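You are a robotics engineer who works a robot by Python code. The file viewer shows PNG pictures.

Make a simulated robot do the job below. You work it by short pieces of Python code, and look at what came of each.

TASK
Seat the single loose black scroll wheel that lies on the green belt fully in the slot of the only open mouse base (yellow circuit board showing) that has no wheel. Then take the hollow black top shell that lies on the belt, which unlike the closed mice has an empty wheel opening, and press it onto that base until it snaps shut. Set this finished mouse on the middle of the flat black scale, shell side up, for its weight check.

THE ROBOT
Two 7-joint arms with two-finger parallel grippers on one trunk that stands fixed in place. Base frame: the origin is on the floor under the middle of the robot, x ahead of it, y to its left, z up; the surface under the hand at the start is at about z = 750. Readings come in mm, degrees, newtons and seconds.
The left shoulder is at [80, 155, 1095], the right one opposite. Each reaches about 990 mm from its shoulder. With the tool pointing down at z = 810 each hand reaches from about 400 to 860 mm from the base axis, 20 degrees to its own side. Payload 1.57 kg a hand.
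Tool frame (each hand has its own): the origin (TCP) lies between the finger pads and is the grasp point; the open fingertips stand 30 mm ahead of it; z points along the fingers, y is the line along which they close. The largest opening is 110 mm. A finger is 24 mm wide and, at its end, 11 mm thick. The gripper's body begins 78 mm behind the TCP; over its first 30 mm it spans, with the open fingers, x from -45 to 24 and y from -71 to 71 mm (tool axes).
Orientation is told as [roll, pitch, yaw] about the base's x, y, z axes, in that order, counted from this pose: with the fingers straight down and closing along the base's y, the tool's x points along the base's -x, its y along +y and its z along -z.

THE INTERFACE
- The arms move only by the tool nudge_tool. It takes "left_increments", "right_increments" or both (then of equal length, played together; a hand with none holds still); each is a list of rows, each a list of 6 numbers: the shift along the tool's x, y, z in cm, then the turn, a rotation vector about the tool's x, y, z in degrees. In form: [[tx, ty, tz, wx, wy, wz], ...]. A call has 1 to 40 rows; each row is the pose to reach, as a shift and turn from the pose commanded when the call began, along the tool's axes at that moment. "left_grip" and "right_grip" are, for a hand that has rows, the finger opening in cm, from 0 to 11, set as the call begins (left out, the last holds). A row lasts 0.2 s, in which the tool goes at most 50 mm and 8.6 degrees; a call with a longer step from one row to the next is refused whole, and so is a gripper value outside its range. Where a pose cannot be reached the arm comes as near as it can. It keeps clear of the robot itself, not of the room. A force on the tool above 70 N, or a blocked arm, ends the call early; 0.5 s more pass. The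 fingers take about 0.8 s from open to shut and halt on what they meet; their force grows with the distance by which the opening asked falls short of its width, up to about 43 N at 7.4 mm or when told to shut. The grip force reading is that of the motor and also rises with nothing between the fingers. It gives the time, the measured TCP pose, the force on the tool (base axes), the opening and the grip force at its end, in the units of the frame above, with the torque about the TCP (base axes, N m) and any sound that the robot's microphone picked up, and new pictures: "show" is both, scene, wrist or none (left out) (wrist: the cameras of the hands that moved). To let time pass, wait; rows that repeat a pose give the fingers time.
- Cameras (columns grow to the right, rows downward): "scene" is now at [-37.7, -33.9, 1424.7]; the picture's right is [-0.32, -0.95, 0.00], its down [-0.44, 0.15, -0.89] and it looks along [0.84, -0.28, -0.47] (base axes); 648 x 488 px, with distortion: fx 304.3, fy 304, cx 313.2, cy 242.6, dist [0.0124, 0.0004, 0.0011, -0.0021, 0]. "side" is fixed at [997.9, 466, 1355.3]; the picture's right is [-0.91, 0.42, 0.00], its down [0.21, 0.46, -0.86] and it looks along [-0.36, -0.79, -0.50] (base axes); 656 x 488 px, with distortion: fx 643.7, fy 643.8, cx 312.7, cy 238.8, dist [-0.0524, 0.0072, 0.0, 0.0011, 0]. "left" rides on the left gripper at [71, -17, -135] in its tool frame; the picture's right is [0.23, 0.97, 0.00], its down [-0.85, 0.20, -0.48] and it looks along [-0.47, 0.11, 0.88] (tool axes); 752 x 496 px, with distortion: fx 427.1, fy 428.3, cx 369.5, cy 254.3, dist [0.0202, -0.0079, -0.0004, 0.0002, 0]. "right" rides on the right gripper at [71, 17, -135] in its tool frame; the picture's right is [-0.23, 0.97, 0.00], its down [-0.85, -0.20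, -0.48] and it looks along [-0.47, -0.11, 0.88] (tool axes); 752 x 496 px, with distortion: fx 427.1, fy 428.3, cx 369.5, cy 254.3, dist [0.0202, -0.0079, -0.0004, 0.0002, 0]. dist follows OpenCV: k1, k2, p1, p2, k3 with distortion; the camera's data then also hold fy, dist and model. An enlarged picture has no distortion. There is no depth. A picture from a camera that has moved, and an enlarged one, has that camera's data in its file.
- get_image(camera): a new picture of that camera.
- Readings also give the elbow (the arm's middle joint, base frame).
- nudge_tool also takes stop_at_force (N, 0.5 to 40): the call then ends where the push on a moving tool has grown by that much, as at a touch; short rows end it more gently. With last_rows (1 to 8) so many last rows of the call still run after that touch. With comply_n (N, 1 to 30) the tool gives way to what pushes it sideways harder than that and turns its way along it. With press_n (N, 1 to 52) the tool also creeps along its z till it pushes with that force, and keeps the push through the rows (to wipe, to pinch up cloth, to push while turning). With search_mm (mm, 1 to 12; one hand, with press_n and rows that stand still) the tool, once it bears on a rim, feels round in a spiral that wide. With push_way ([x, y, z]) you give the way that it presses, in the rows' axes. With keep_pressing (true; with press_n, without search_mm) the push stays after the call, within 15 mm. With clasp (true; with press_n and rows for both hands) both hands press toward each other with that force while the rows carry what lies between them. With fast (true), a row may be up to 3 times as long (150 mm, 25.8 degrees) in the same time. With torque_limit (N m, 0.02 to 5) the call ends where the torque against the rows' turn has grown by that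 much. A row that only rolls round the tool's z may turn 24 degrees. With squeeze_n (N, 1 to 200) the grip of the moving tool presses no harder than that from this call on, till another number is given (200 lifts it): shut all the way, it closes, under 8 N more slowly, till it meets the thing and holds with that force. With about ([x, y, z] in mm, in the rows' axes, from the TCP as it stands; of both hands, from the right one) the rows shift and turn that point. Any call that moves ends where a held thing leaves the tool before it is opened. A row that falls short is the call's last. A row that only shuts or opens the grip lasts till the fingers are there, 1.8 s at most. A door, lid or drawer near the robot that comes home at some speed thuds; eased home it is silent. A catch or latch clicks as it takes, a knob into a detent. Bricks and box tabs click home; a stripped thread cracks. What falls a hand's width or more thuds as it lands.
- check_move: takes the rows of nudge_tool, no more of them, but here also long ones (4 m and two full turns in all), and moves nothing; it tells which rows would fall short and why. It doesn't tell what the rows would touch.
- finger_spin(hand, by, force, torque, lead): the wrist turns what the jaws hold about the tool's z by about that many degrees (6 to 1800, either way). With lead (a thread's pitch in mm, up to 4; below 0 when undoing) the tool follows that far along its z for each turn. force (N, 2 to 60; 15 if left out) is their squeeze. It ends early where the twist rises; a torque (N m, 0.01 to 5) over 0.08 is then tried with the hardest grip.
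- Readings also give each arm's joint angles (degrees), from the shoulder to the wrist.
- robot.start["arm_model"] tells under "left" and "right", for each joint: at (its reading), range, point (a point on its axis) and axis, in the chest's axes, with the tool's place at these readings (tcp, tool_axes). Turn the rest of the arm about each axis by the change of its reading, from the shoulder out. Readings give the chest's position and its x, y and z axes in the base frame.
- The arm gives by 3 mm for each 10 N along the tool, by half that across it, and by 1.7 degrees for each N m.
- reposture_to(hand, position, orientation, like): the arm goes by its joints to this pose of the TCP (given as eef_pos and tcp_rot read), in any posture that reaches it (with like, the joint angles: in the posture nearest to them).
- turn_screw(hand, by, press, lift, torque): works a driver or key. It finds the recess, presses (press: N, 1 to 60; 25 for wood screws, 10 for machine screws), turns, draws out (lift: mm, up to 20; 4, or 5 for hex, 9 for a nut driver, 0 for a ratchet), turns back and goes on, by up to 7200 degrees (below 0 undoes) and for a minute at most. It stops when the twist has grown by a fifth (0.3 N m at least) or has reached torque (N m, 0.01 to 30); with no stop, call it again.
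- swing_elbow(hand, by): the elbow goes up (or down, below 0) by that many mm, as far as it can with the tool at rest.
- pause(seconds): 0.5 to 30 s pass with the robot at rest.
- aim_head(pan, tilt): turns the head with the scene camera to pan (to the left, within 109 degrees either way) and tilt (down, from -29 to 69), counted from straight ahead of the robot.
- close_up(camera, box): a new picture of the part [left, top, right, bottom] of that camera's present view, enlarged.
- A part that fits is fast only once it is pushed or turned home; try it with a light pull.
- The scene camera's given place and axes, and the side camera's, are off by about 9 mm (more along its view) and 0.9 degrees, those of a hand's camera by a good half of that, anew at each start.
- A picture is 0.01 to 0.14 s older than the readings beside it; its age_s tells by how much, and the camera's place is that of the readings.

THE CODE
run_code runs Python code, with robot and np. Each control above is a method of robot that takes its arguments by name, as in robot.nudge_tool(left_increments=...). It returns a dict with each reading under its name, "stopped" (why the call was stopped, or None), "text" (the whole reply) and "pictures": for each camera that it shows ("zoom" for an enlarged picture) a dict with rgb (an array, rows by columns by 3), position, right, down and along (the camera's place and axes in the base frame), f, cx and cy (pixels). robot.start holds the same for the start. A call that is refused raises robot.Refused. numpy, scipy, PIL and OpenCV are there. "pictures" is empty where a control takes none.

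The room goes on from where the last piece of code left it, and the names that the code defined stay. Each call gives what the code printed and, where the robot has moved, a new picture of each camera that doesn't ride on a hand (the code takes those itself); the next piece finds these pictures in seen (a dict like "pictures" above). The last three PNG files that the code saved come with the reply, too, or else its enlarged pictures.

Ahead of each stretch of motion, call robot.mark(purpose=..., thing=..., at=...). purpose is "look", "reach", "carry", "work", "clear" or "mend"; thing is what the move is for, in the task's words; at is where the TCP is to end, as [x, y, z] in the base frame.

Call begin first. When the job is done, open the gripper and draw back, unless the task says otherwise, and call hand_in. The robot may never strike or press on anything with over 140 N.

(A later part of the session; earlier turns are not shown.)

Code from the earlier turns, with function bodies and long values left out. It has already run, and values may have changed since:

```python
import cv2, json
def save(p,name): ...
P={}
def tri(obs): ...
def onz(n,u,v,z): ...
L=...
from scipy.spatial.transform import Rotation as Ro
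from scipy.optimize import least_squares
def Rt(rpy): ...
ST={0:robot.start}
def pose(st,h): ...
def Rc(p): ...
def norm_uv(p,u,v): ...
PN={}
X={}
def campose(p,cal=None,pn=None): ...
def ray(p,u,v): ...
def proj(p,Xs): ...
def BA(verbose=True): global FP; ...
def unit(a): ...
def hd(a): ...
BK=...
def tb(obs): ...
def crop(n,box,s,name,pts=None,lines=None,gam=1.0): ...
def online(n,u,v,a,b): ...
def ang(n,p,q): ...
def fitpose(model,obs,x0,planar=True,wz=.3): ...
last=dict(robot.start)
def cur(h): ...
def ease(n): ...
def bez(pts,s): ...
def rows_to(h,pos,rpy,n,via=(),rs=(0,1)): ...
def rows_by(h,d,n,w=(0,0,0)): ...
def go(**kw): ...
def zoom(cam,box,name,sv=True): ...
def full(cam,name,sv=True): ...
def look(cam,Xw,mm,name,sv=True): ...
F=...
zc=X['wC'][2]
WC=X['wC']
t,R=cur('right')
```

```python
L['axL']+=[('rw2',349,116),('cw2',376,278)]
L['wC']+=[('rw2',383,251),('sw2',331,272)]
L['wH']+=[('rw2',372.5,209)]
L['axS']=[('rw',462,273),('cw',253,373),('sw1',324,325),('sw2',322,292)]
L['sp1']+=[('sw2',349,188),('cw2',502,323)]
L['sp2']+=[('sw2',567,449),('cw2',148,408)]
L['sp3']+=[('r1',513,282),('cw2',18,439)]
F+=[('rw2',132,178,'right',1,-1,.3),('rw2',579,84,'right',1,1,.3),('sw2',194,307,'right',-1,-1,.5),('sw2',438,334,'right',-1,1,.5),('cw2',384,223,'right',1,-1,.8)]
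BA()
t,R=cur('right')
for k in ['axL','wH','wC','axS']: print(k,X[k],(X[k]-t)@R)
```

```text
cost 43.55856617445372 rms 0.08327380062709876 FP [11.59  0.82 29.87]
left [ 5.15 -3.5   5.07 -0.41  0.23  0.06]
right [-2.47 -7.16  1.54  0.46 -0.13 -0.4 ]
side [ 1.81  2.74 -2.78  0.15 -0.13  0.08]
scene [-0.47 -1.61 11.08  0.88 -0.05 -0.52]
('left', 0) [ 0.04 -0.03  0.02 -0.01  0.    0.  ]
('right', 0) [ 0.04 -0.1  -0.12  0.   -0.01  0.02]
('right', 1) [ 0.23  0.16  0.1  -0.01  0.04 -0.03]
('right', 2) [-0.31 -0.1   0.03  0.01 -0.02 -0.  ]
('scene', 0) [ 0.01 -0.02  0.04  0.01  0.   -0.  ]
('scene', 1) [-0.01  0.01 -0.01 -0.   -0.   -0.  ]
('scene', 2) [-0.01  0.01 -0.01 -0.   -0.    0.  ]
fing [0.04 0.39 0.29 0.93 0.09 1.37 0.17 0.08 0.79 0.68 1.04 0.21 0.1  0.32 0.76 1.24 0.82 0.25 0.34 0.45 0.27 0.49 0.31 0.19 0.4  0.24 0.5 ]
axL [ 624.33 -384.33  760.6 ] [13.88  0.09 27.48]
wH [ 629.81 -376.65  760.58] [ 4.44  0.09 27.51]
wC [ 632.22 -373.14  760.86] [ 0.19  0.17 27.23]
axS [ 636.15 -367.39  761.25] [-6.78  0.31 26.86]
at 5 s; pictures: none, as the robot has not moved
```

```python
r=go(right_increments=[[-0.1,0.01,-0.07,0,0,0]]*4,right_grip=0,squeeze_n=15)
WC=X['wC']
t,R=cur('right'); print((WC-t)@R)
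look('right',WC,50,'rw3'); look('side',WC+[0,0,5],110,'sw3'); look('scene',WC+[0,0,5],150,'cw3')
```

```text
time: 6.4
left_eef_pos: [604.8, 8.4, 1055.7]
left_tcp_rot: [0.1, 0.1, 0.0]
left_ft_force: [-0.1, 0.5, 0.6]
left_mean force: [0.28, -0.1, 0.2]
left_torque: [-0.05, -0.02, 0.01]
left_finger_gap: 109.9
left_grasp_force: 0.1
left_joint angles: [-18.5, 30.1, 0.2, 89.7, -9.9, 63.4, 23.4]
left_elbow: [298.6, 133.4, 1424.5]
right_eef_pos: [632.7, -372.0, 789.2]
right_tcp_rot: [0.0, -0.2, 54.5]
right_ft_force: [0.3, -0.2, 0.4]
right_mean force: [0.05, -0.09, 0.25]
right_torque: [-0.02, 0.02, -0.01]
right_finger_gap: 22.5
right_grasp_force: 2.3
right_joint angles: [26.7, 52.3, 7.2, 86.4, -22.1, 39.7, -60.2]
right_elbow: [378.7, -332.9, 1276.2]
right joints allow a turn about the tool's z of: [290.0, -140.0]
chest position: [85.3, -2.0, 1094.0]
chest axes: [[1.0, 0.0, -0.0038], [0.0, 1.0, 0.001], [0.0038, -0.001, 1.0]]
head pan, tilt: [-18.6, 27.5]
[ 1.31 -0.27 28.33]
at 6 s; pictures: scene, side, rw3.png, sw3.png, cw3.png
```

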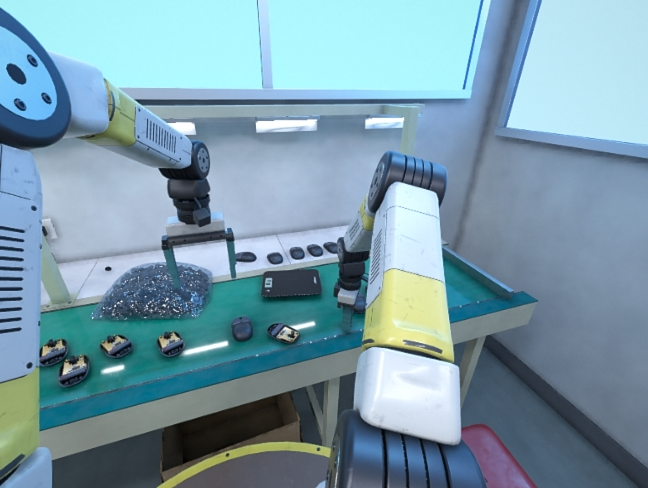

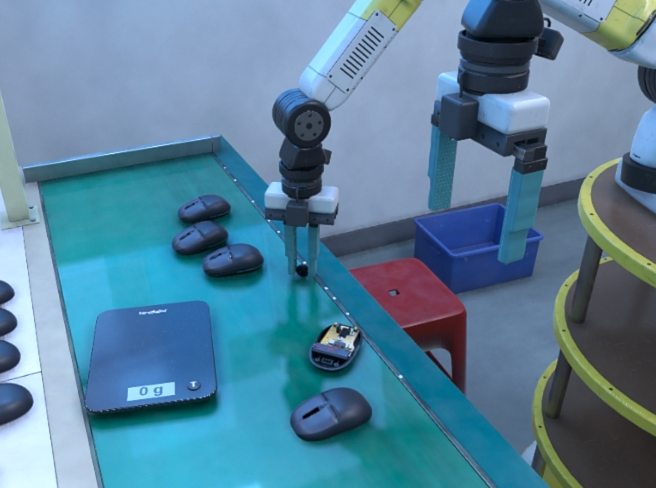

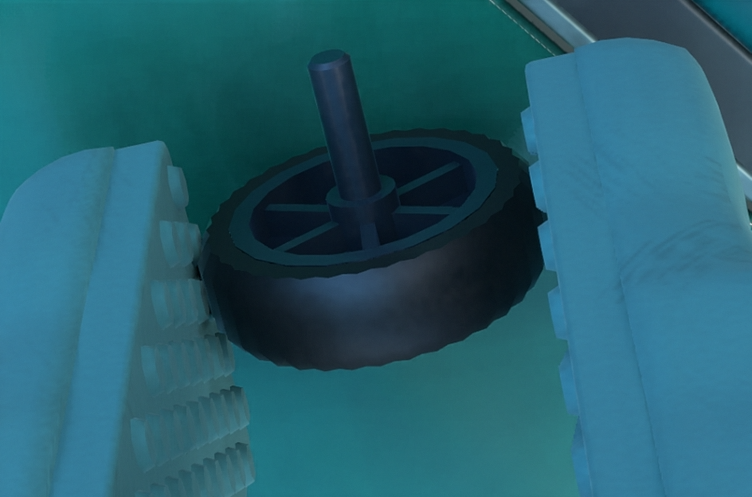

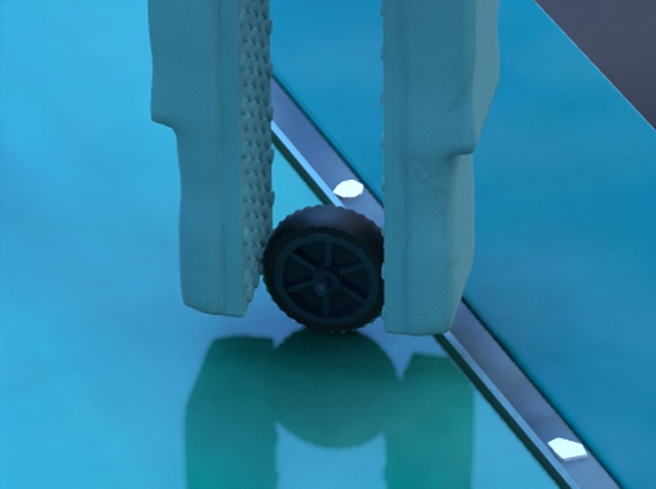

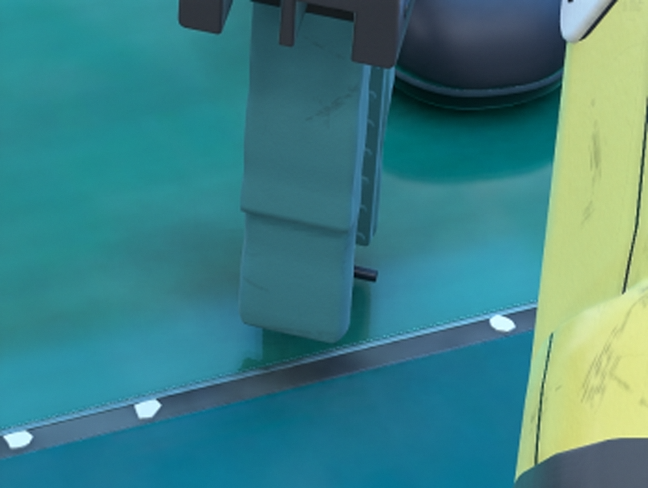

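```python
def brief(r):
    print('\n'.join(l for l in r['text'].split('\n') if not any(s in l for s in ['elbow','chest','head pan'])))
def go(**kw):
    r=robot.nudge_tool(**kw); last.update(r); ST[len(ST)]=dict(last); brief(r); return r
def wait(s):
    r=robot.pause(seconds=s); last.update(r); ST[len(ST)]=dict(last); brief(r); return r
r=wait(0.5)
look('right',WC,50,'rw4'); look('side',WC+[0,0,5],110,'sw4',False); look('scene',WC+[0,0,5],150,'cw4',False)
crop('sw4',[220,180,440,350],4,'a',gam=.6); crop('cw4',[300,220,420,310],6,'b',gam=.7)
```

```text
time: 6.9
left_eef_pos: [604.8, 8.4, 1055.7]
left_tcp_rot: [0.1, 0.1, 0.0]
left_ft_force: [-0.2, 0.2, 0.5]
left_mean force: [-0.12, -0.08, -0.27]
left_torque: [0.0, 0.01, 0.01]
left_finger_gap: 109.9
left_grasp_force: 0.0
left_joint angles: [-18.5, 30.1, 0.2, 89.7, -9.9, 63.4, 23.4]
right_eef_pos: [632.5, -371.7, 788.8]
right_tcp_rot: [-0.1, 0.1, 54.5]
right_ft_force: [0.4, -1.0, -0.9]
right_mean force: [0.16, -0.08, 0.34]
right_torque: [0.02, 0.02, 0.03]
right_finger_gap: 22.0
right_grasp_force: 12.7
right_joint angles: [26.5, 52.3, 7.0, 86.4, -22.2, 39.9, -60.0]
at 7 s; pictures: scene, side, rw4.png, a.png, b.png
```

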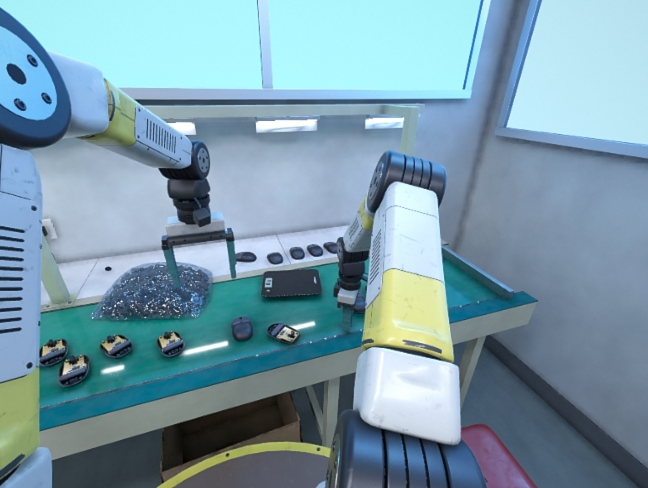

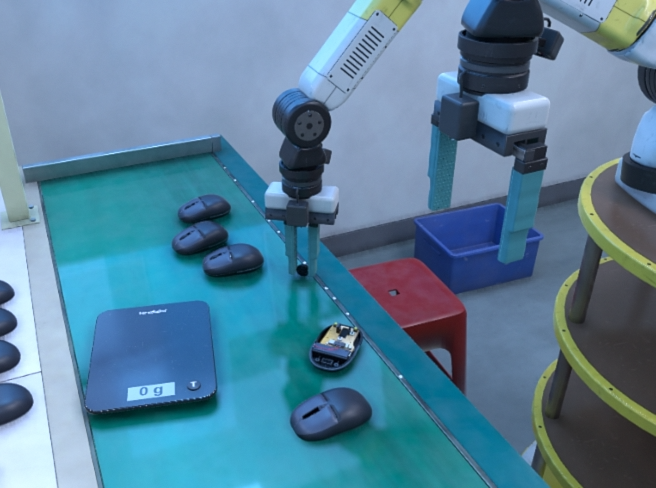

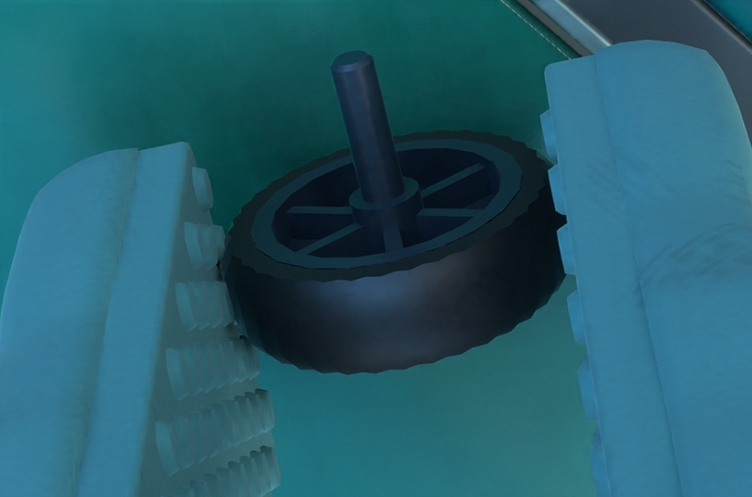

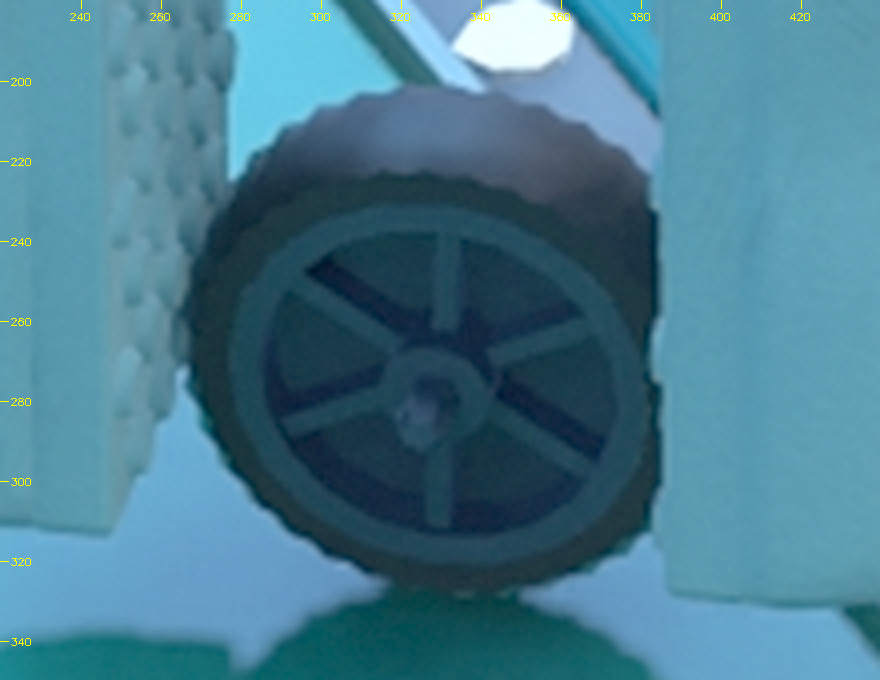

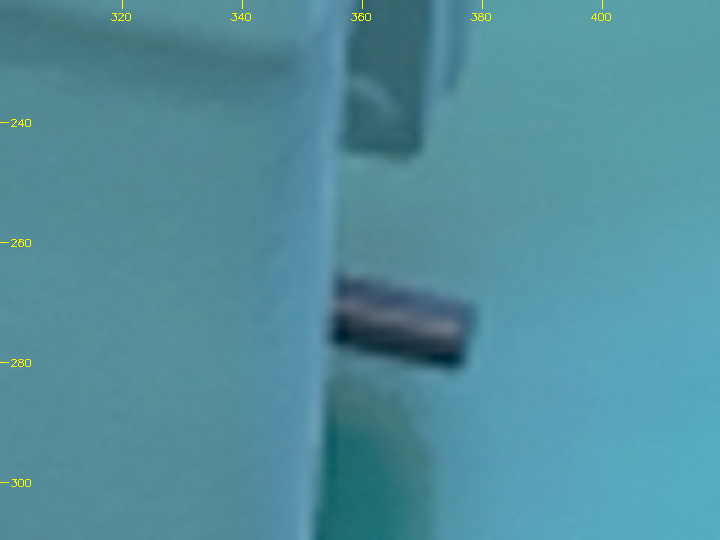

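```python
def baseframe():
    mf=(X['A']+X['B'])/2; mr=(X['postF']+X['postE'])/2
    RB=Ro.from_euler('z',hd(mf-mr),degrees=True).as_matrix()
    zb=np.mean([X[k][2] for k in ['d1','d2','d3','d4','d5','v1']])-10.75
    OB=np.r_[mf[:2],zb]; OB=OB+RB[:,0]*(((X['pF']+X['pR']+X['eF']+X['eR'])/4-OB)@RB[:,0])
    return OB,RB
OB,RB=baseframe(); BM={k:(X[k]-OB)@RB for k in BK}; print(OB,hd(RB[:,0]))
yaw=hd(RB[:,0])+90; Wt=np.array([1.3,0,28.0])
seat=OB+RB@[0,0.5,17.9]-Rt([0,0,yaw])@Wt
tgt=OB+RB@[0,-2.9,17.9+20]-Rt([0,0,yaw])@Wt
p0,_=cur('right')
rows=rows_to('right',tgt,[0,0,yaw],22,via=[p0+[0,0,75],tgt+[0,0,50]],rs=(0.06,0.95))
print(robot.check_move(right_increments=rows)['text'],tgt)
robot.mark(purpose='carry',thing='scroll wheel to the slot of the open mouse base',at=[float(v) for v in seat.round(1)])
r=go(right_increments=rows)
c=OB+RB@[0,-2.9,28]
look('right',c+RB@[-8,0,0],95,'rb5'); look('side',c+RB@[-15,0,-8],110,'sb5'); look('scene',c+RB@[-20,0,-8],150,'cb5')
```

```text
[ 645.13 -196.1   748.85] -136.34518751436892
every row is in reach [ 644.03 -194.94  814.75]
time: 11.5
left_eef_pos: [605.6, 9.1, 1056.0]
left_tcp_rot: [0.1, 0.1, 0.0]
left_ft_force: [0.8, -0.3, -0.3]
left_torque: [0.0, 0.01, 0.02]
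left_finger_gap: 109.9
left_grasp_force: 0.1
left_joint angles: [-18.5, 30.0, 0.2, 89.8, -9.9, 63.4, 23.4]
right_eef_pos: [644.9, -193.0, 815.8]
right_tcp_rot: [-0.2, 0.1, -46.5]
right_ft_force: [0.0, 0.0, 0.0]
right_torque: [-0.03, 0.01, 0.0]
right_finger_gap: 22.0
right_grasp_force: 12.2
right_joint angles: [-7.6, 50.6, -17.5, 93.7, 7.3, 36.5, 37.1]
right joints allow a turn about the tool's z of: [160.0, -260.0]
at 12 s; pictures: scene, side, rb5.png, sb5.png, cb5.png
```

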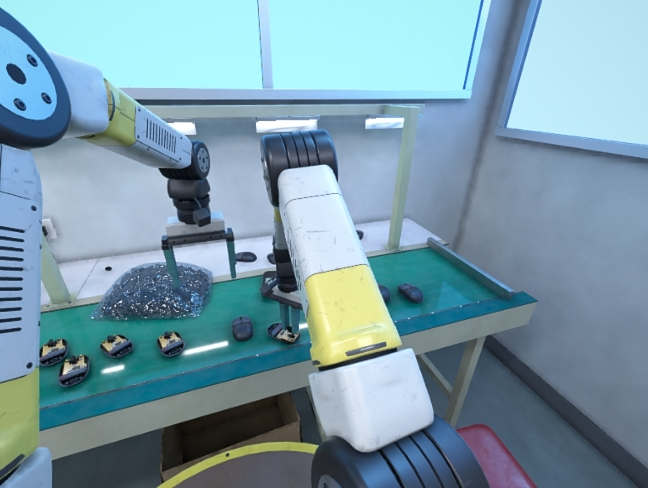

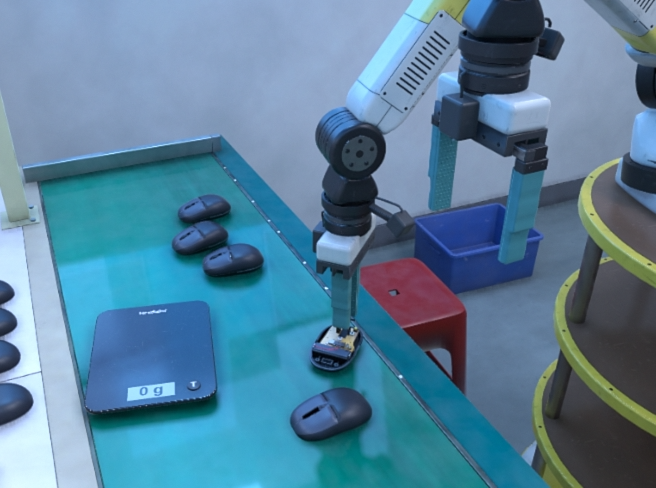

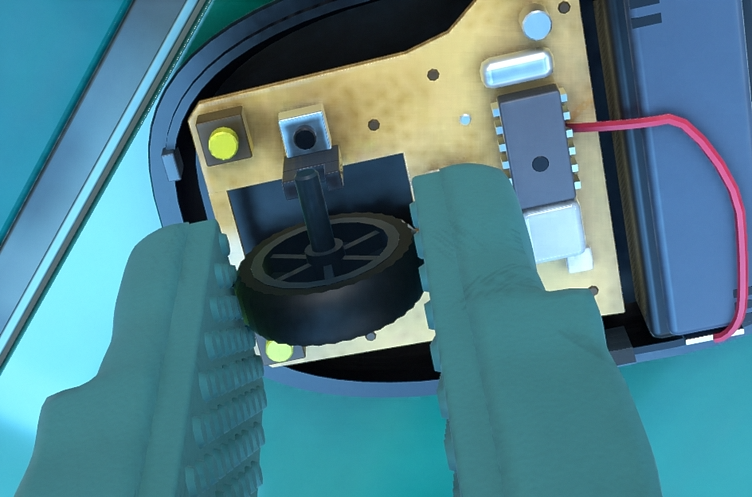

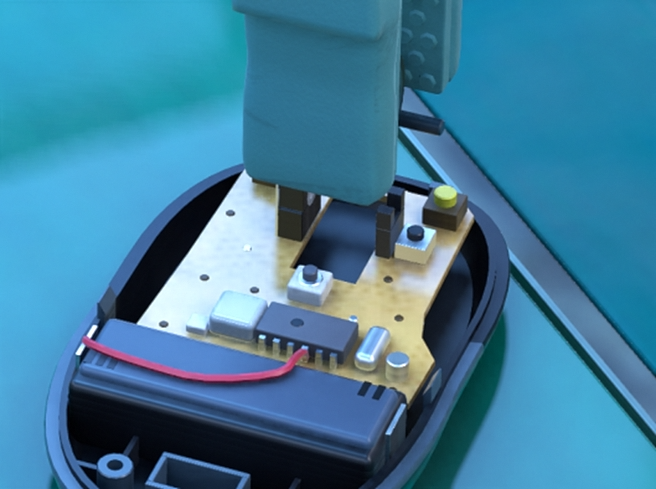

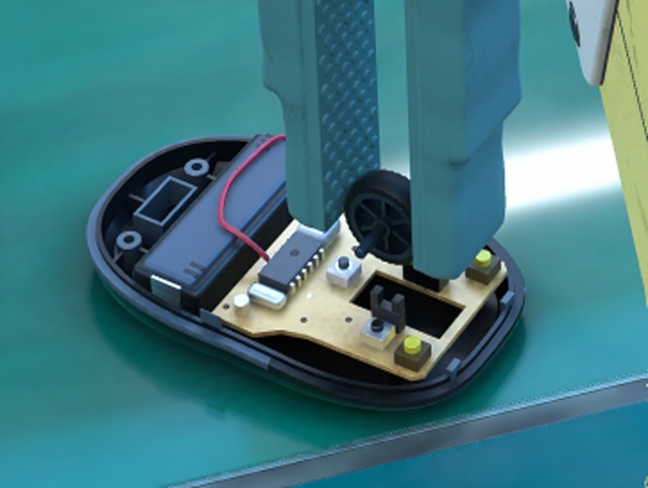

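```python
look('left',c,90,'lb5'); look('right',c+[0,0,3],55,'rc5',False)
crop('rc5',[150,40,620,440],2.2,'a',gam=.65)
look('side',c+RB@[0,-8,0],70,'sc5')
```

```text
at 12 s; pictures: lb5.png, a.png, sc5.png
```

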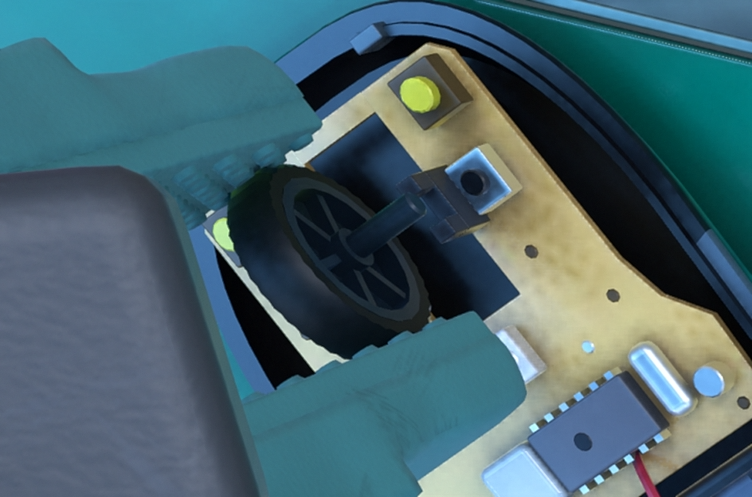

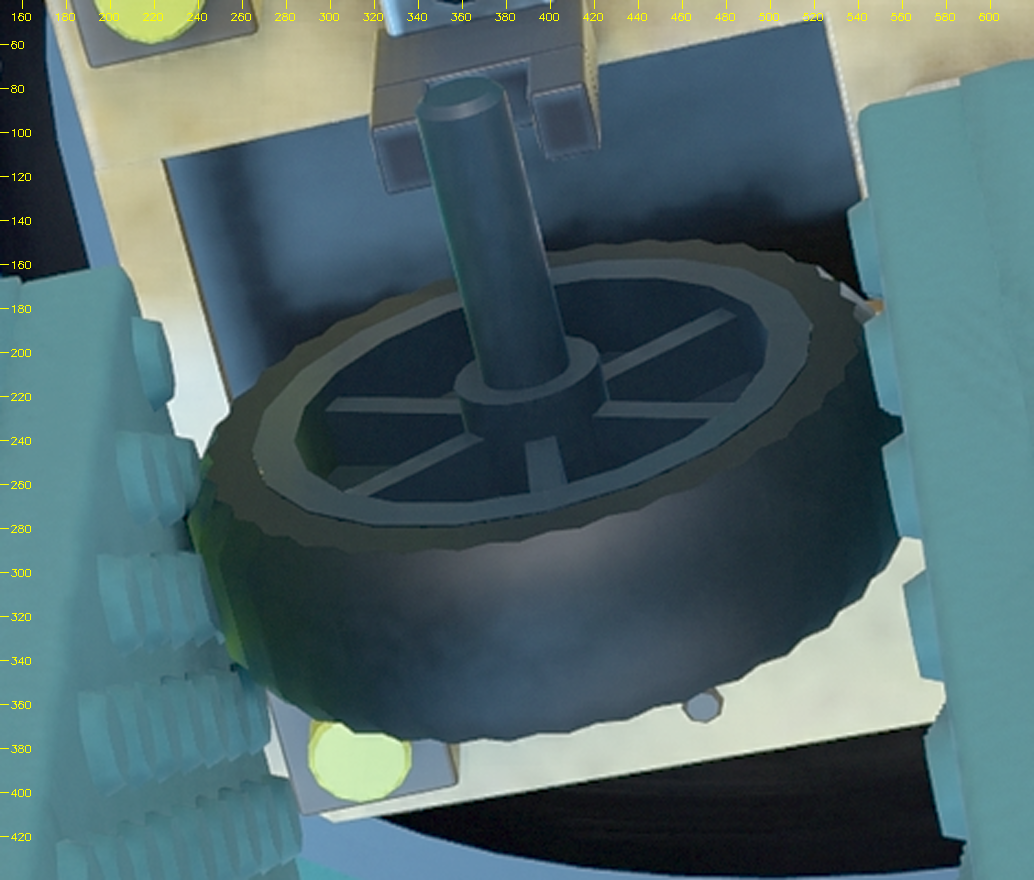

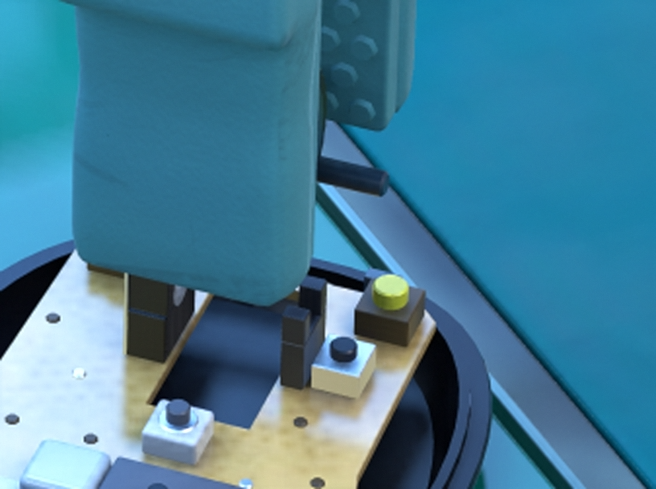

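```python
def add(n,d):
    for k,uv in d.items(): L.setdefault(k,[]).append((n,*uv))
add('rb5',dict(B=(223,145),bF=(305,140),d3=(374,125),d2=(433,75),sFF=(227,190),sRF=(404,152),chip=(540.5,163.5),d1=(371,336)))
add('rc5',dict(A=(314,384),d1=(469.5,360.5),sFF=(224,112),sRF=(525,49),pR=(407,95),e5=(359,82),h5=(390,208),f5=(392,217.5)))
add('lb5',dict(B=(419,95),bF=(472,182),d3=(531,252),d2=(613.5,296),sRF=(520,294),sFF=(376,112),chip=(583,441.5),e5=(416,205)))
add('sc5',dict(B=(391,286),bF=(343,345),bC=(178,408),d1=(53,318),d3=(301,422),d4=(91,439),d5=(12,419),d2=(317,483),pF=(313,283),pR=(296,313),e5=(386,183)))
add('cb5',dict(B=(412,342),A=(483,256),bF=(377,325),bC=(343,261),d2=(304,320),d3=(349,320),chip=(294.5,253.5),e5=(358,251),postF=(128,240),postE=(196,167)))
F+=[('rc5',205,160,'right',1,-1,.3),('rc5',540,88,'right',1,1,.3),('sc5',388,130,'right',1,-1,.5),('cb5',327,231,'right',1,1,.8),('cb5',412,267,'right',1,-1,.8)]
BA()
OB,RB=baseframe(); BM={k:(X[k]-OB)@RB for k in BK}; print(OB,hd(RB[:,0]))
for k in ['A','B','bC','pF','pR','eF','eR','hole','sFF','sRF']: print(k,BM[k])
t,R=cur('right'); print('end',(X['e5']-OB)@RB,(X['e5']-t)@R,'tcp',(t-OB)@RB)
crop('lb5',[215,150,465,370],4,'a',gam=.5)
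crop('sc5',[300,130,420,220],7,'b',gam=.6)
crop('cb5',[330,160,430,280],7,'c',gam=.5)
```

```text
cost 64.67650091763134 rms 0.08719696626686502 FP [11.57  0.78 29.86]
left [ 5.51 -4.03  5.16 -0.57  0.27  0.14]
right [-2.84 -6.85  2.    0.46 -0.08 -0.3 ]
side [ 1.    1.81 -3.44  0.09 -0.09  0.19]
scene [-1.75 -0.31 10.73  0.97  0.03 -0.44]
('left', 0) [-0.24 -0.   -0.07 -0.01 -0.06 -0.01]
('left', 5) [ 0.3  -0.03  0.09  0.    0.07  0.02]
('right', 0) [ 0.13 -0.27 -0.29  0.02  0.    0.02]
('right', 1) [ 0.33  0.02  0.05  0.    0.04 -0.02]
('right', 2) [-0.17 -0.23  0.01  0.02 -0.01  0.  ]
('right', 5) [-0.32  0.52  0.23 -0.03 -0.03 -0.  ]
('scene', 0) [ 0.01 -0.02  0.01  0.01 -0.   -0.01]
('scene', 1) [-0.01  0.01 -0.01 -0.01 -0.   -0.  ]
('scene', 2) [-0.01  0.01 -0.01 -0.01 -0.    0.  ]
('scene', 5) [ 0.01 -0.    0.02  0.01  0.01  0.  ]
big sRF cb [-0.44 -0.13]
fing [0.03 0.39 0.33 0.93 0.04 1.42 0.22 0.16 0.66 0.7  1.05 0.32 0.18 0.42 1.13 1.6  0.97 0.25 0.23 0.32 0.36 0.35 0.42 0.39 0.31 0.21 0.44 0.15 0.13 0.55 0.7
 0.15]
[ 645.61 -195.88  748.86] -136.41134637204507
A [10.55 15.55 15.82]
B [ 10.52 -15.55  15.71]
bC [-17.17  -0.91  15.38]
pF [ 2.76 -9.19 20.17]
pR [-2.8  -9.14 20.15]
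eF [ 4.4   5.02 22.71]
eR [-4.37  5.03 22.76]
hole [ 0.09  4.92 18.36]
sFF [12.48 -7.26 10.6 ]
sRF [-11.98  -7.17  10.57]
end [ -1.44 -18.37  39.56] [15.74  0.03 27.41] tcp [-1.48 -2.58 66.94]
at 12 s; pictures: a.png, b.png, c.png
```

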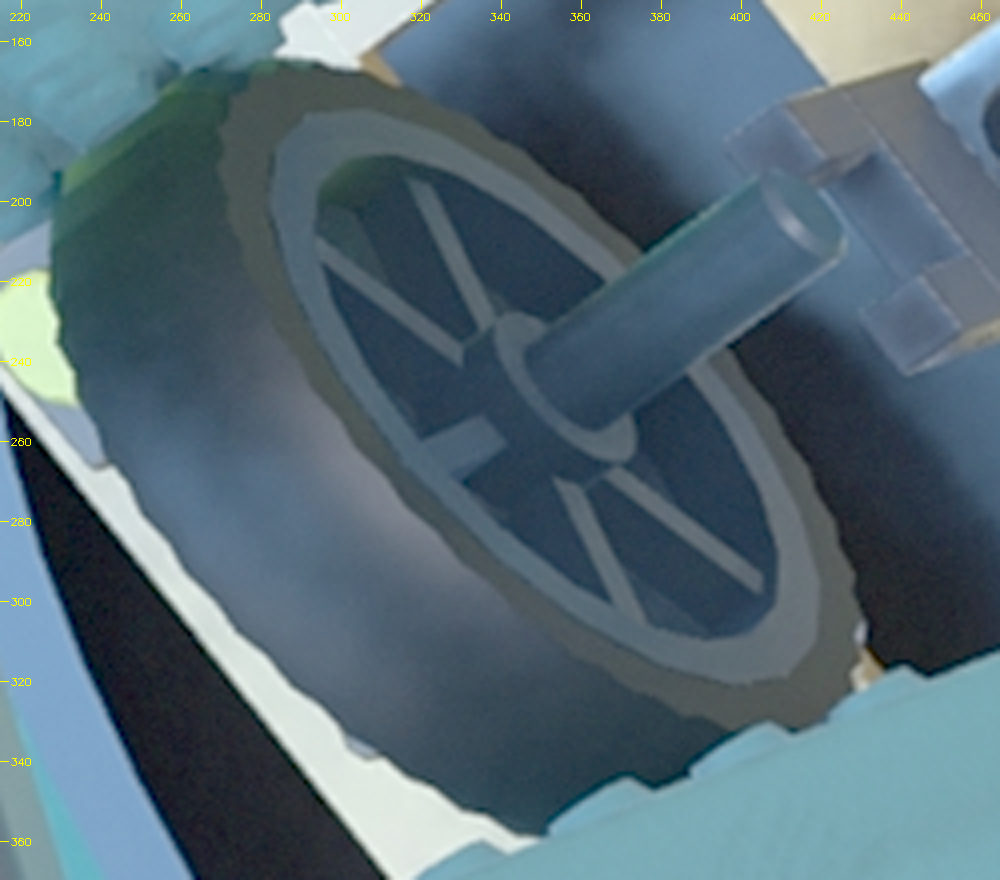

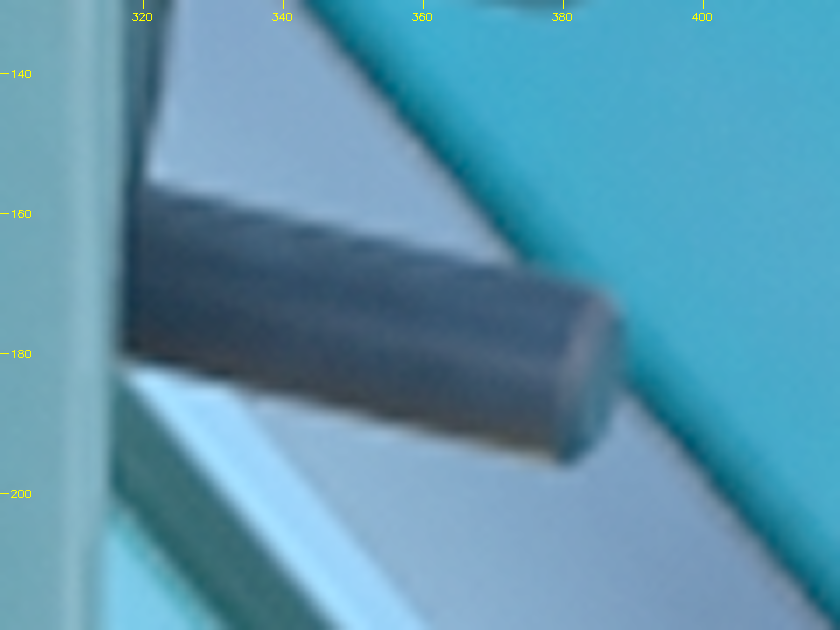

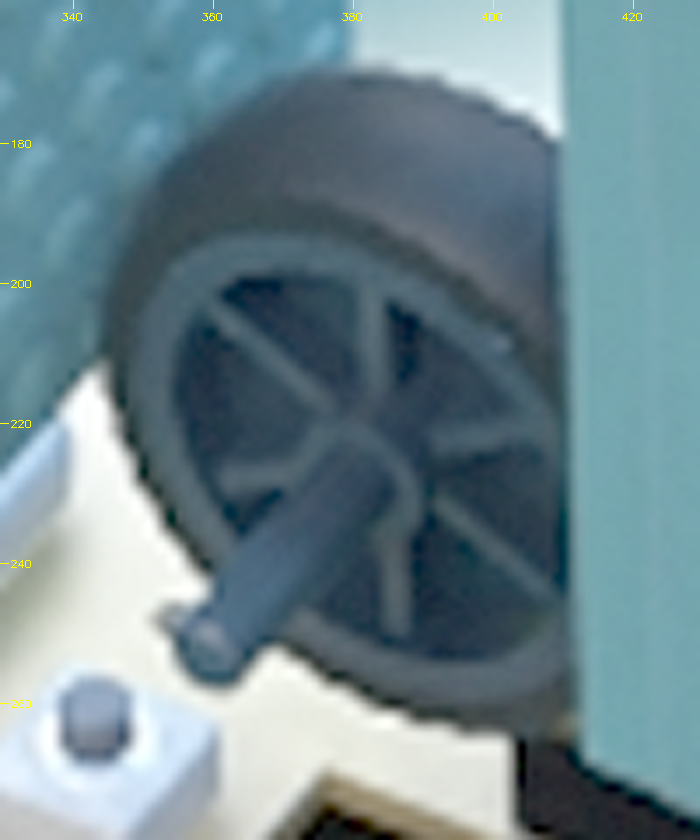

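```python
print(P['rb5']['position'],P['rc5']['position'])
def fitwheel(pts,lines,x0):
    # x: wheel centre in base frame, yaw, tilt (deg); s measured along the axle, + toward the stub
    def ax(x): return unit([np.tan(np.radians(x[3])),1,np.tan(np.radians(x[4]))])
    def f(x):
        c=OB+RB@x[:3]; a=RB@ax(x); r=[]
        for n,u,v,s in pts:
            o,d=ray(P[n],u,v); w=c+a*s-o; r+=list(np.cross(w,d)/(0.03+0.00015*np.linalg.norm(w)))
        for n,u,v in lines:
            o,d=ray(P[n],u,v); w=c-o; r.append(w@unit(np.cross(a,d))/(0.03+0.00008*np.linalg.norm(w)))
        return np.array(r)
    s=least_squares(f,x0); x=s.x
    print('wheel',x,'rms',np.sqrt((s.fun**2).mean()),'stub',x[:3]+7*ax(x),'end',x[:3]-13.5*ax(x)); return x
xw=fitwheel([('rc5',359,82,-13.5),('rc5',390,208,-4.2),('lb5',417,204,-13.5),('lb5',356.5,246.3,-4.2),('sc5',384.5,183.3,-13.5),('cb5',359,252.5,-13.5),('cb5',380.5,228.5,-4.2)],[('sc5',321,168.5),('sc5',381,182.5)],[0,-4,39,0,0])
for nm,o in dict(e=[('rc5',359,82),('lb5',417,204),('sc5',384.5,183.3),('cb5',359,252.5)],h=[('rc5',390,208),('lb5',356.5,246.3),('cb5',380.5,228.5)]).items(): print(nm,*tb(o))
def onplane(n,u,v,p,nr):
    o,d=ray(P[n],u,v); return o+d*((p-o)@nr)/(d@nr)
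for uv in [(321,168.5),(381,182.5)]: print((onplane('sc5',*uv,OB+RB@xw[:3],RB[:,0])-OB)@RB)
def wheel_lines(x):
    a=unit([np.tan(np.radians(x[3])),1,np.tan(np.radians(x[4]))]); e1=unit(np.cross(a,[0,0,1])); e2=np.cross(a,e1); th=np.linspace(0,2*np.pi,50)
    return [[OB+RB@(x[:3]+a*s+r*(np.cos(t)*e1+np.sin(t)*e2)) for t in th] for s,r in [(-13.5,1.45),(-4.2,2.5),(-3.5,9.3),(-3.5,11.5),(3.5,11.5),(7,1.1)]]
crop('rc5',[150,40,620,440],2,'a',gam=.65,lines=wheel_lines(xw)); crop('lb5',[215,150,465,370],3,'b',gam=.5,lines=wheel_lines(xw))
```

```text
[ 608.5 -129.3  950.6] [ 608.5 -129.3  950.6]
wheel [-1.3  -4.68 39.22  0.27  0.84] rms 0.7561512015593038 stub [-1.27  2.32 39.32] end [ -1.36 -18.18  39.02]
e [ -1.36 -18.19  39.16] [0.13, 0.05, 0.07, 0.21]
h [-1.28 -8.82 38.96] [0.13, 0.13, 0.13]
[ -1.3  -11.03  39.  ]
[ -1.3  -17.79  39.02]
at 12 s; pictures: a.png, b.png
```

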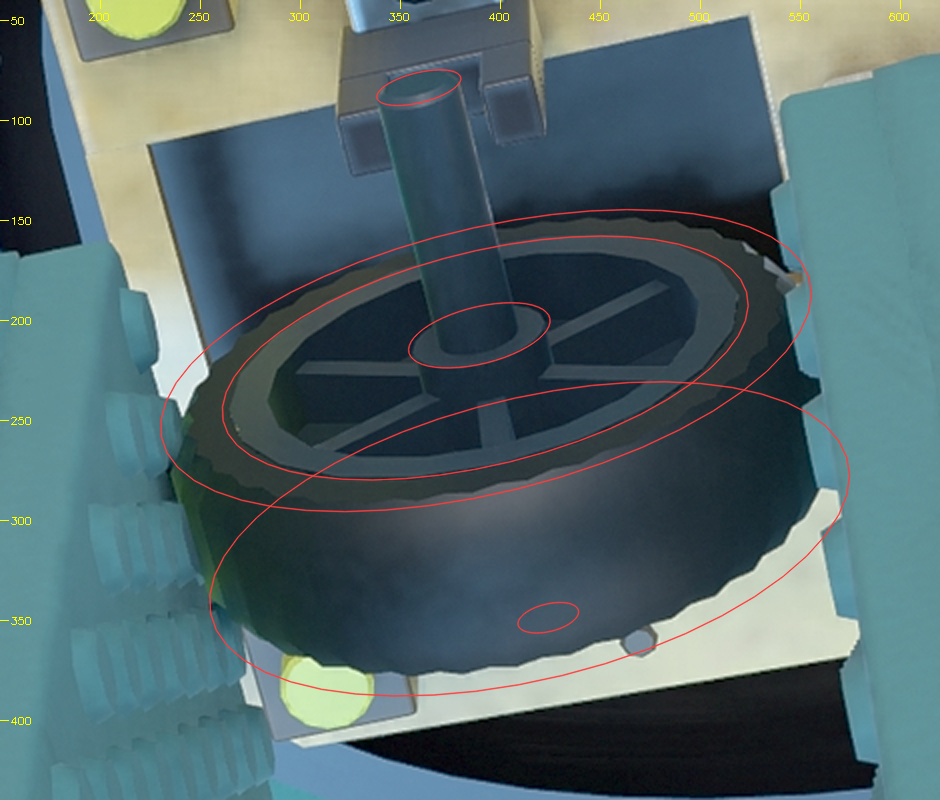

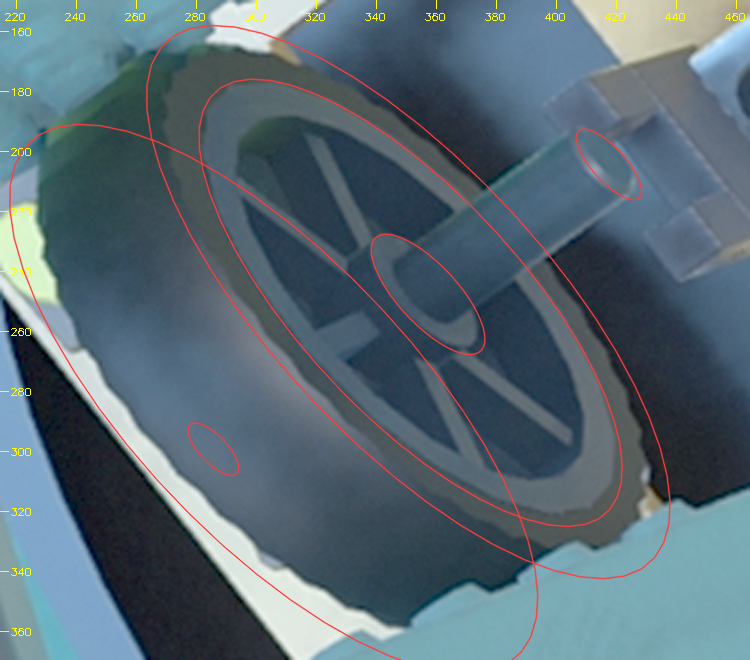

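```python
r=go(right_increments=rows_by('right',RB@np.array([1.3,1.8,-13.6]),4))
t,R=cur('right'); print('tcp',(t-OB)@RB)
def blob(n,k,rad_mm,kind):
    p=P[n]; im=np.asarray(p['rgb']).astype(float); Xw=OB+RB@BM[k]; u,v=proj(p,Xw)[0]; o,R=campose(p); s=p['f']/((Xw-o)@R[:,2]); w=int(rad_mm*s)
    H,W=im.shape[:2]
    if u-w<0 or v-w<0 or u+w>=W or v+w>=H: return None
    x0,y0=int(u)-w,int(v)-w; g=im[y0:y0+2*w+1,x0:x0+2*w+1,:2].mean(2)
    m=(g<(np.median(g)+g.min())/2).astype(np.uint8); nn,lab,st,ce=cv2.connectedComponentsWithStats(m)
    best=None
    for i in range(1,nn):
        a=st[i,4]/s/s
        if .6<a<3.2 and st[i,0]>0 and st[i,1]>0 and st[i,0]+st[i,2]<2*w+1 and st[i,1]+st[i,3]<2*w+1: best=ce[i]+[x0,y0]
    return None if best is None else (best,(best-[u,v])/s)
def dots(n):
    for k in ['d1','d2','d3','d4','d5','chip']:
        b=blob(n,k,2.3,'dark')
        if b is not None: print(n,k,b[0],'off mm',b[1])
c=OB+RB@[-3,-6,18]
look('right',c,70,'r6'); look('left',c,70,'l6'); look('side',c+RB@[0,-2,0],70,'s6'); look('scene',c,110,'c6',False)
for n in ['r6','l6','s6','c6']: dots(n)
crop('r6',[100,20,660,460],1.8,'r6',gam=.65); crop('l6',[100,20,660,460],1.8,'l6',gam=.55)
```

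```text
time: 12.7
left_eef_pos: [605.6, 9.1, 1056.0]
left_tcp_rot: [0.1, 0.1, 0.0]
left_ft_force: [-0.5, 0.0, 0.0]
left_torque: [-0.05, -0.01, -0.02]
left_finger_gap: 109.9
left_grasp_force: 0.1
left_joint angles: [-18.5, 30.0, 0.2, 89.8, -9.9, 63.4, 23.5]
right_eef_pos: [644.9, -196.0, 802.7]
right_tcp_rot: [0.0, 0.2, -46.5]
right_ft_force: [-0.3, 0.0, 0.0]
right_torque: [0.0, 0.0, 0.0]
right_finger_gap: 22.0
right_grasp_force: 12.1
right_joint angles: [-6.9, 52.0, -17.2, 93.4, 7.5, 35.4, 36.6]
right joints allow a turn about the tool's z of: [160.0, -260.0]
tcp [ 0.59 -0.4  53.84]
r6 d1 [414.   442.55] off mm [-0.29  0.05]
r6 d2 [504.38  78.58] off mm [-0.2   0.06]
r6 d3 [419.94 149.21] off mm [-0.25  0.12]
r6 chip [653.4  204.52] off mm [-0.34  0.13]
l6 d1 [198.34 364.5 ] off mm [-0.86 -0.13]
l6 d2 [595.21 315.68] off mm [-1.14 -0.02]
l6 d3 [488.62 258.39] off mm [-1.14 -0.02]
s6 d2 [357.94 400.82] off mm [0.06 0.04]
s6 d3 [340.62 339.53] off mm [-0.03  0.02]
s6 d4 [131.09 356.93] off mm [-0.05  0.01]
s6 d5 [ 52.81 337.1 ] off mm [-0.02  0.02]
s6 chip [198.51 407.02] off mm [-0.01 -0.03]
c6 d2 [229.61 279.19] off mm [-0.23  0.02]
c6 d3 [283.41 278.55] off mm [-0.15  0.02]
c6 d5 [317.05 164.  ] off mm [ 0.1  -0.36]
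c6 chip [221.95 200.  ] off mm [0.44 0.2 ]
at 13 s; pictures: scene, side, s6.png, r6.png, l6.png
```

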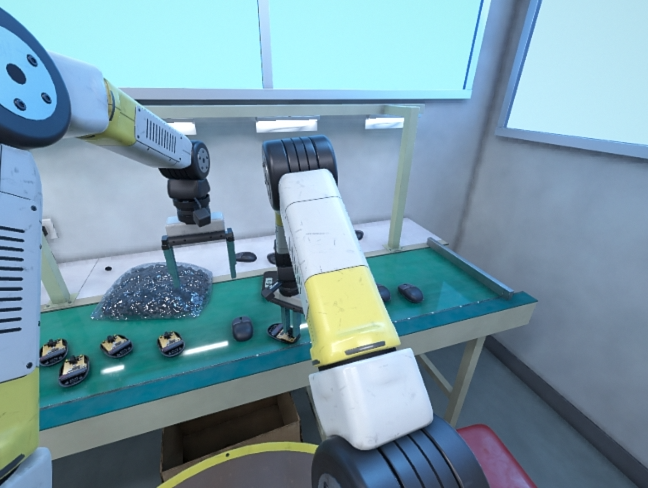

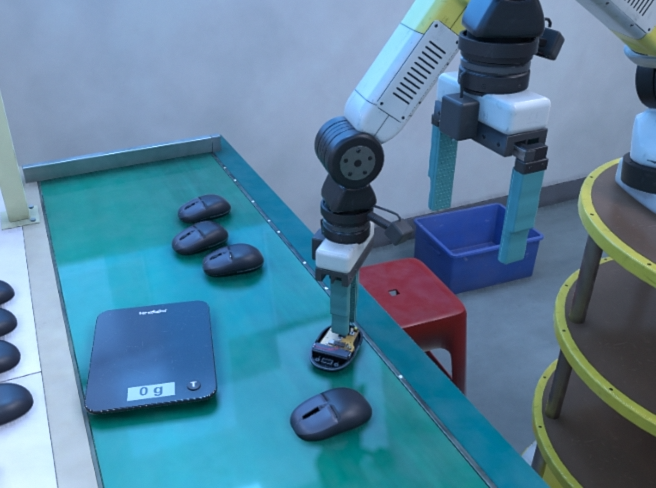

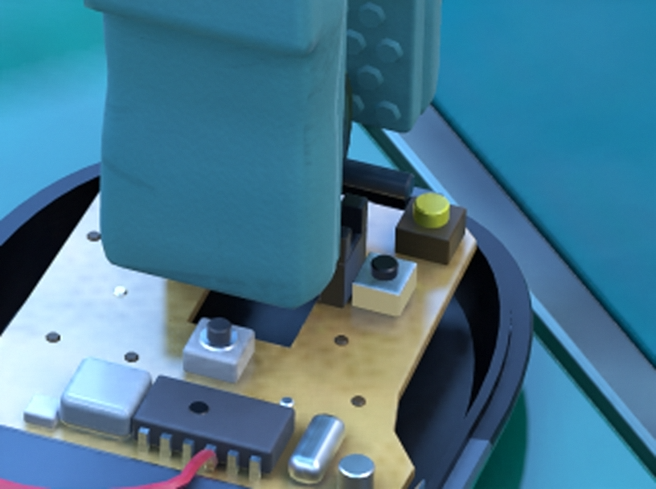

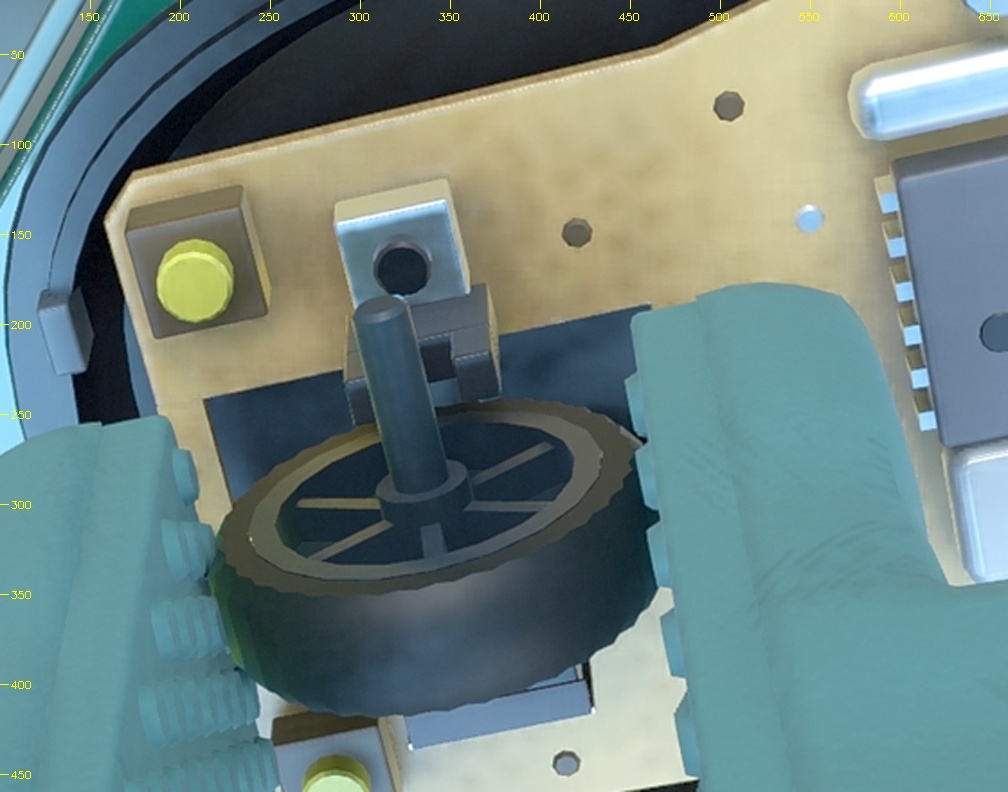

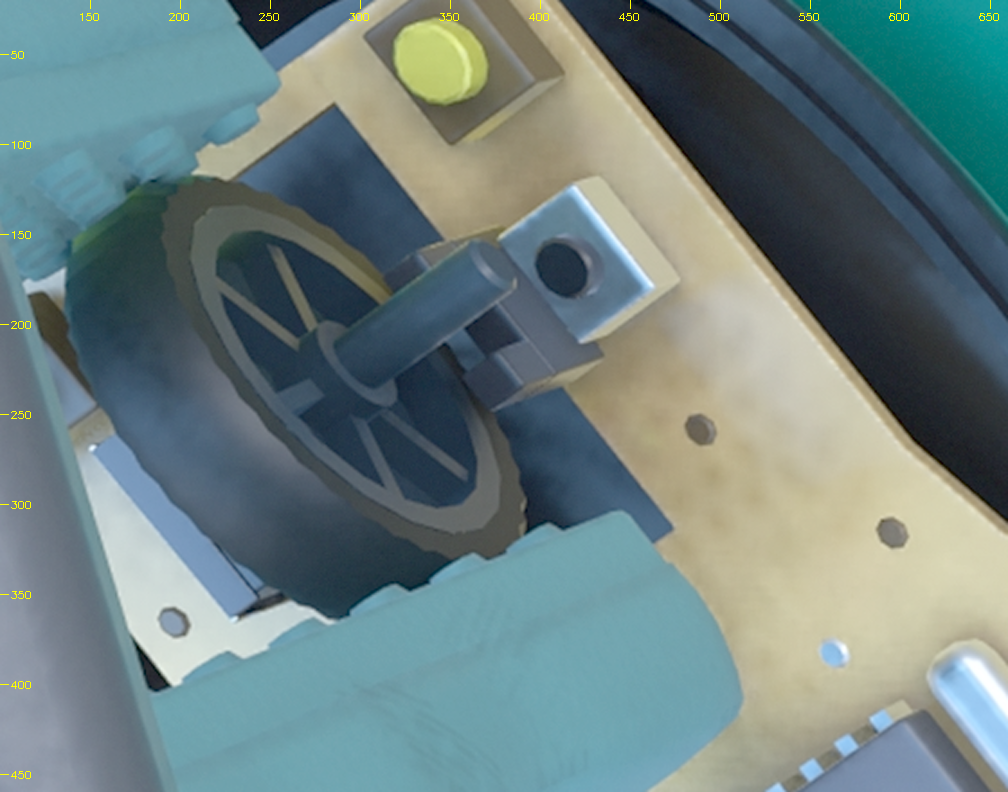

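```python
def register(n,extra={},keys=('d1','d2','d3','d4','d5','chip')):
    p=P[n]; obs=dict(extra)
    for k in keys:
        b=blob(n,k,2.3,'dark')
        if b is not None and k not in obs: obs[k]=b[0]
    key=(p['cam'],p['st'])
    def f(e):
        o,R=campose(p,None,{key:e}); r=[]
        for k,uv in obs.items():
            q=(OB+RB@BM[k]-o)@R; r+=list((q[:2]-norm_uv(p,*uv)*q[2])/.08)
        return np.r_[r,e/np.array([1,1,.4,.05,.05,.2])]
    s=least_squares(f,np.zeros(6)); PN[key]=s.x; print(n,len(obs),s.x,'rms mm',np.sqrt((s.fun[:-6]**2).mean())*.08)
register('r6',dict(B=(208.5,179),bF=(323.5,171),sFF=(213,241),sRF=(461.5,188)))
register('l6',dict(B=(341,54),bF=(413,169),sFF=(286,76),sRF=(474,313)))
register('s6')
xw=fitwheel([('r6',311,191,-13.5),('r6',334.5,287,-4.2),('l6',375,167,-13.5),('l6',298.5,221.5,-4.2),('s6',411,186,-13.5)],[('s6',350,173)],[0,-4,25,0,0])
t,R=cur('right'); print((OB+RB@xw[:3]-t)@R)
crop('s6',[320,140,460,250],6,'a',gam=.55,lines=wheel_lines(xw)[:1]); crop('c6',[220,80,480,340],3.2,'b',gam=.55,lines=wheel_lines(xw))
```

```text
r6 8 [ 0.19 -0.15 -0.16 -0.01  0.01  0.04] rms mm 0.05935000753836836
l6 7 [ 1.35  0.15 -0.27 -0.   -0.02  0.  ] rms mm 0.07498030976071875
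s6 5 [-0.03  0.04  0.03  0.    0.   -0.01] rms mm 0.029353134879498675
wheel [ 0.63 -2.49 25.92  0.14  1.3 ] rms 0.6268597341871783 stub [ 0.65  4.51 26.08] end [  0.6  -15.99  25.62]
[ 1.99 -0.04 27.92]
at 13 s; pictures: a.png, b.png
```

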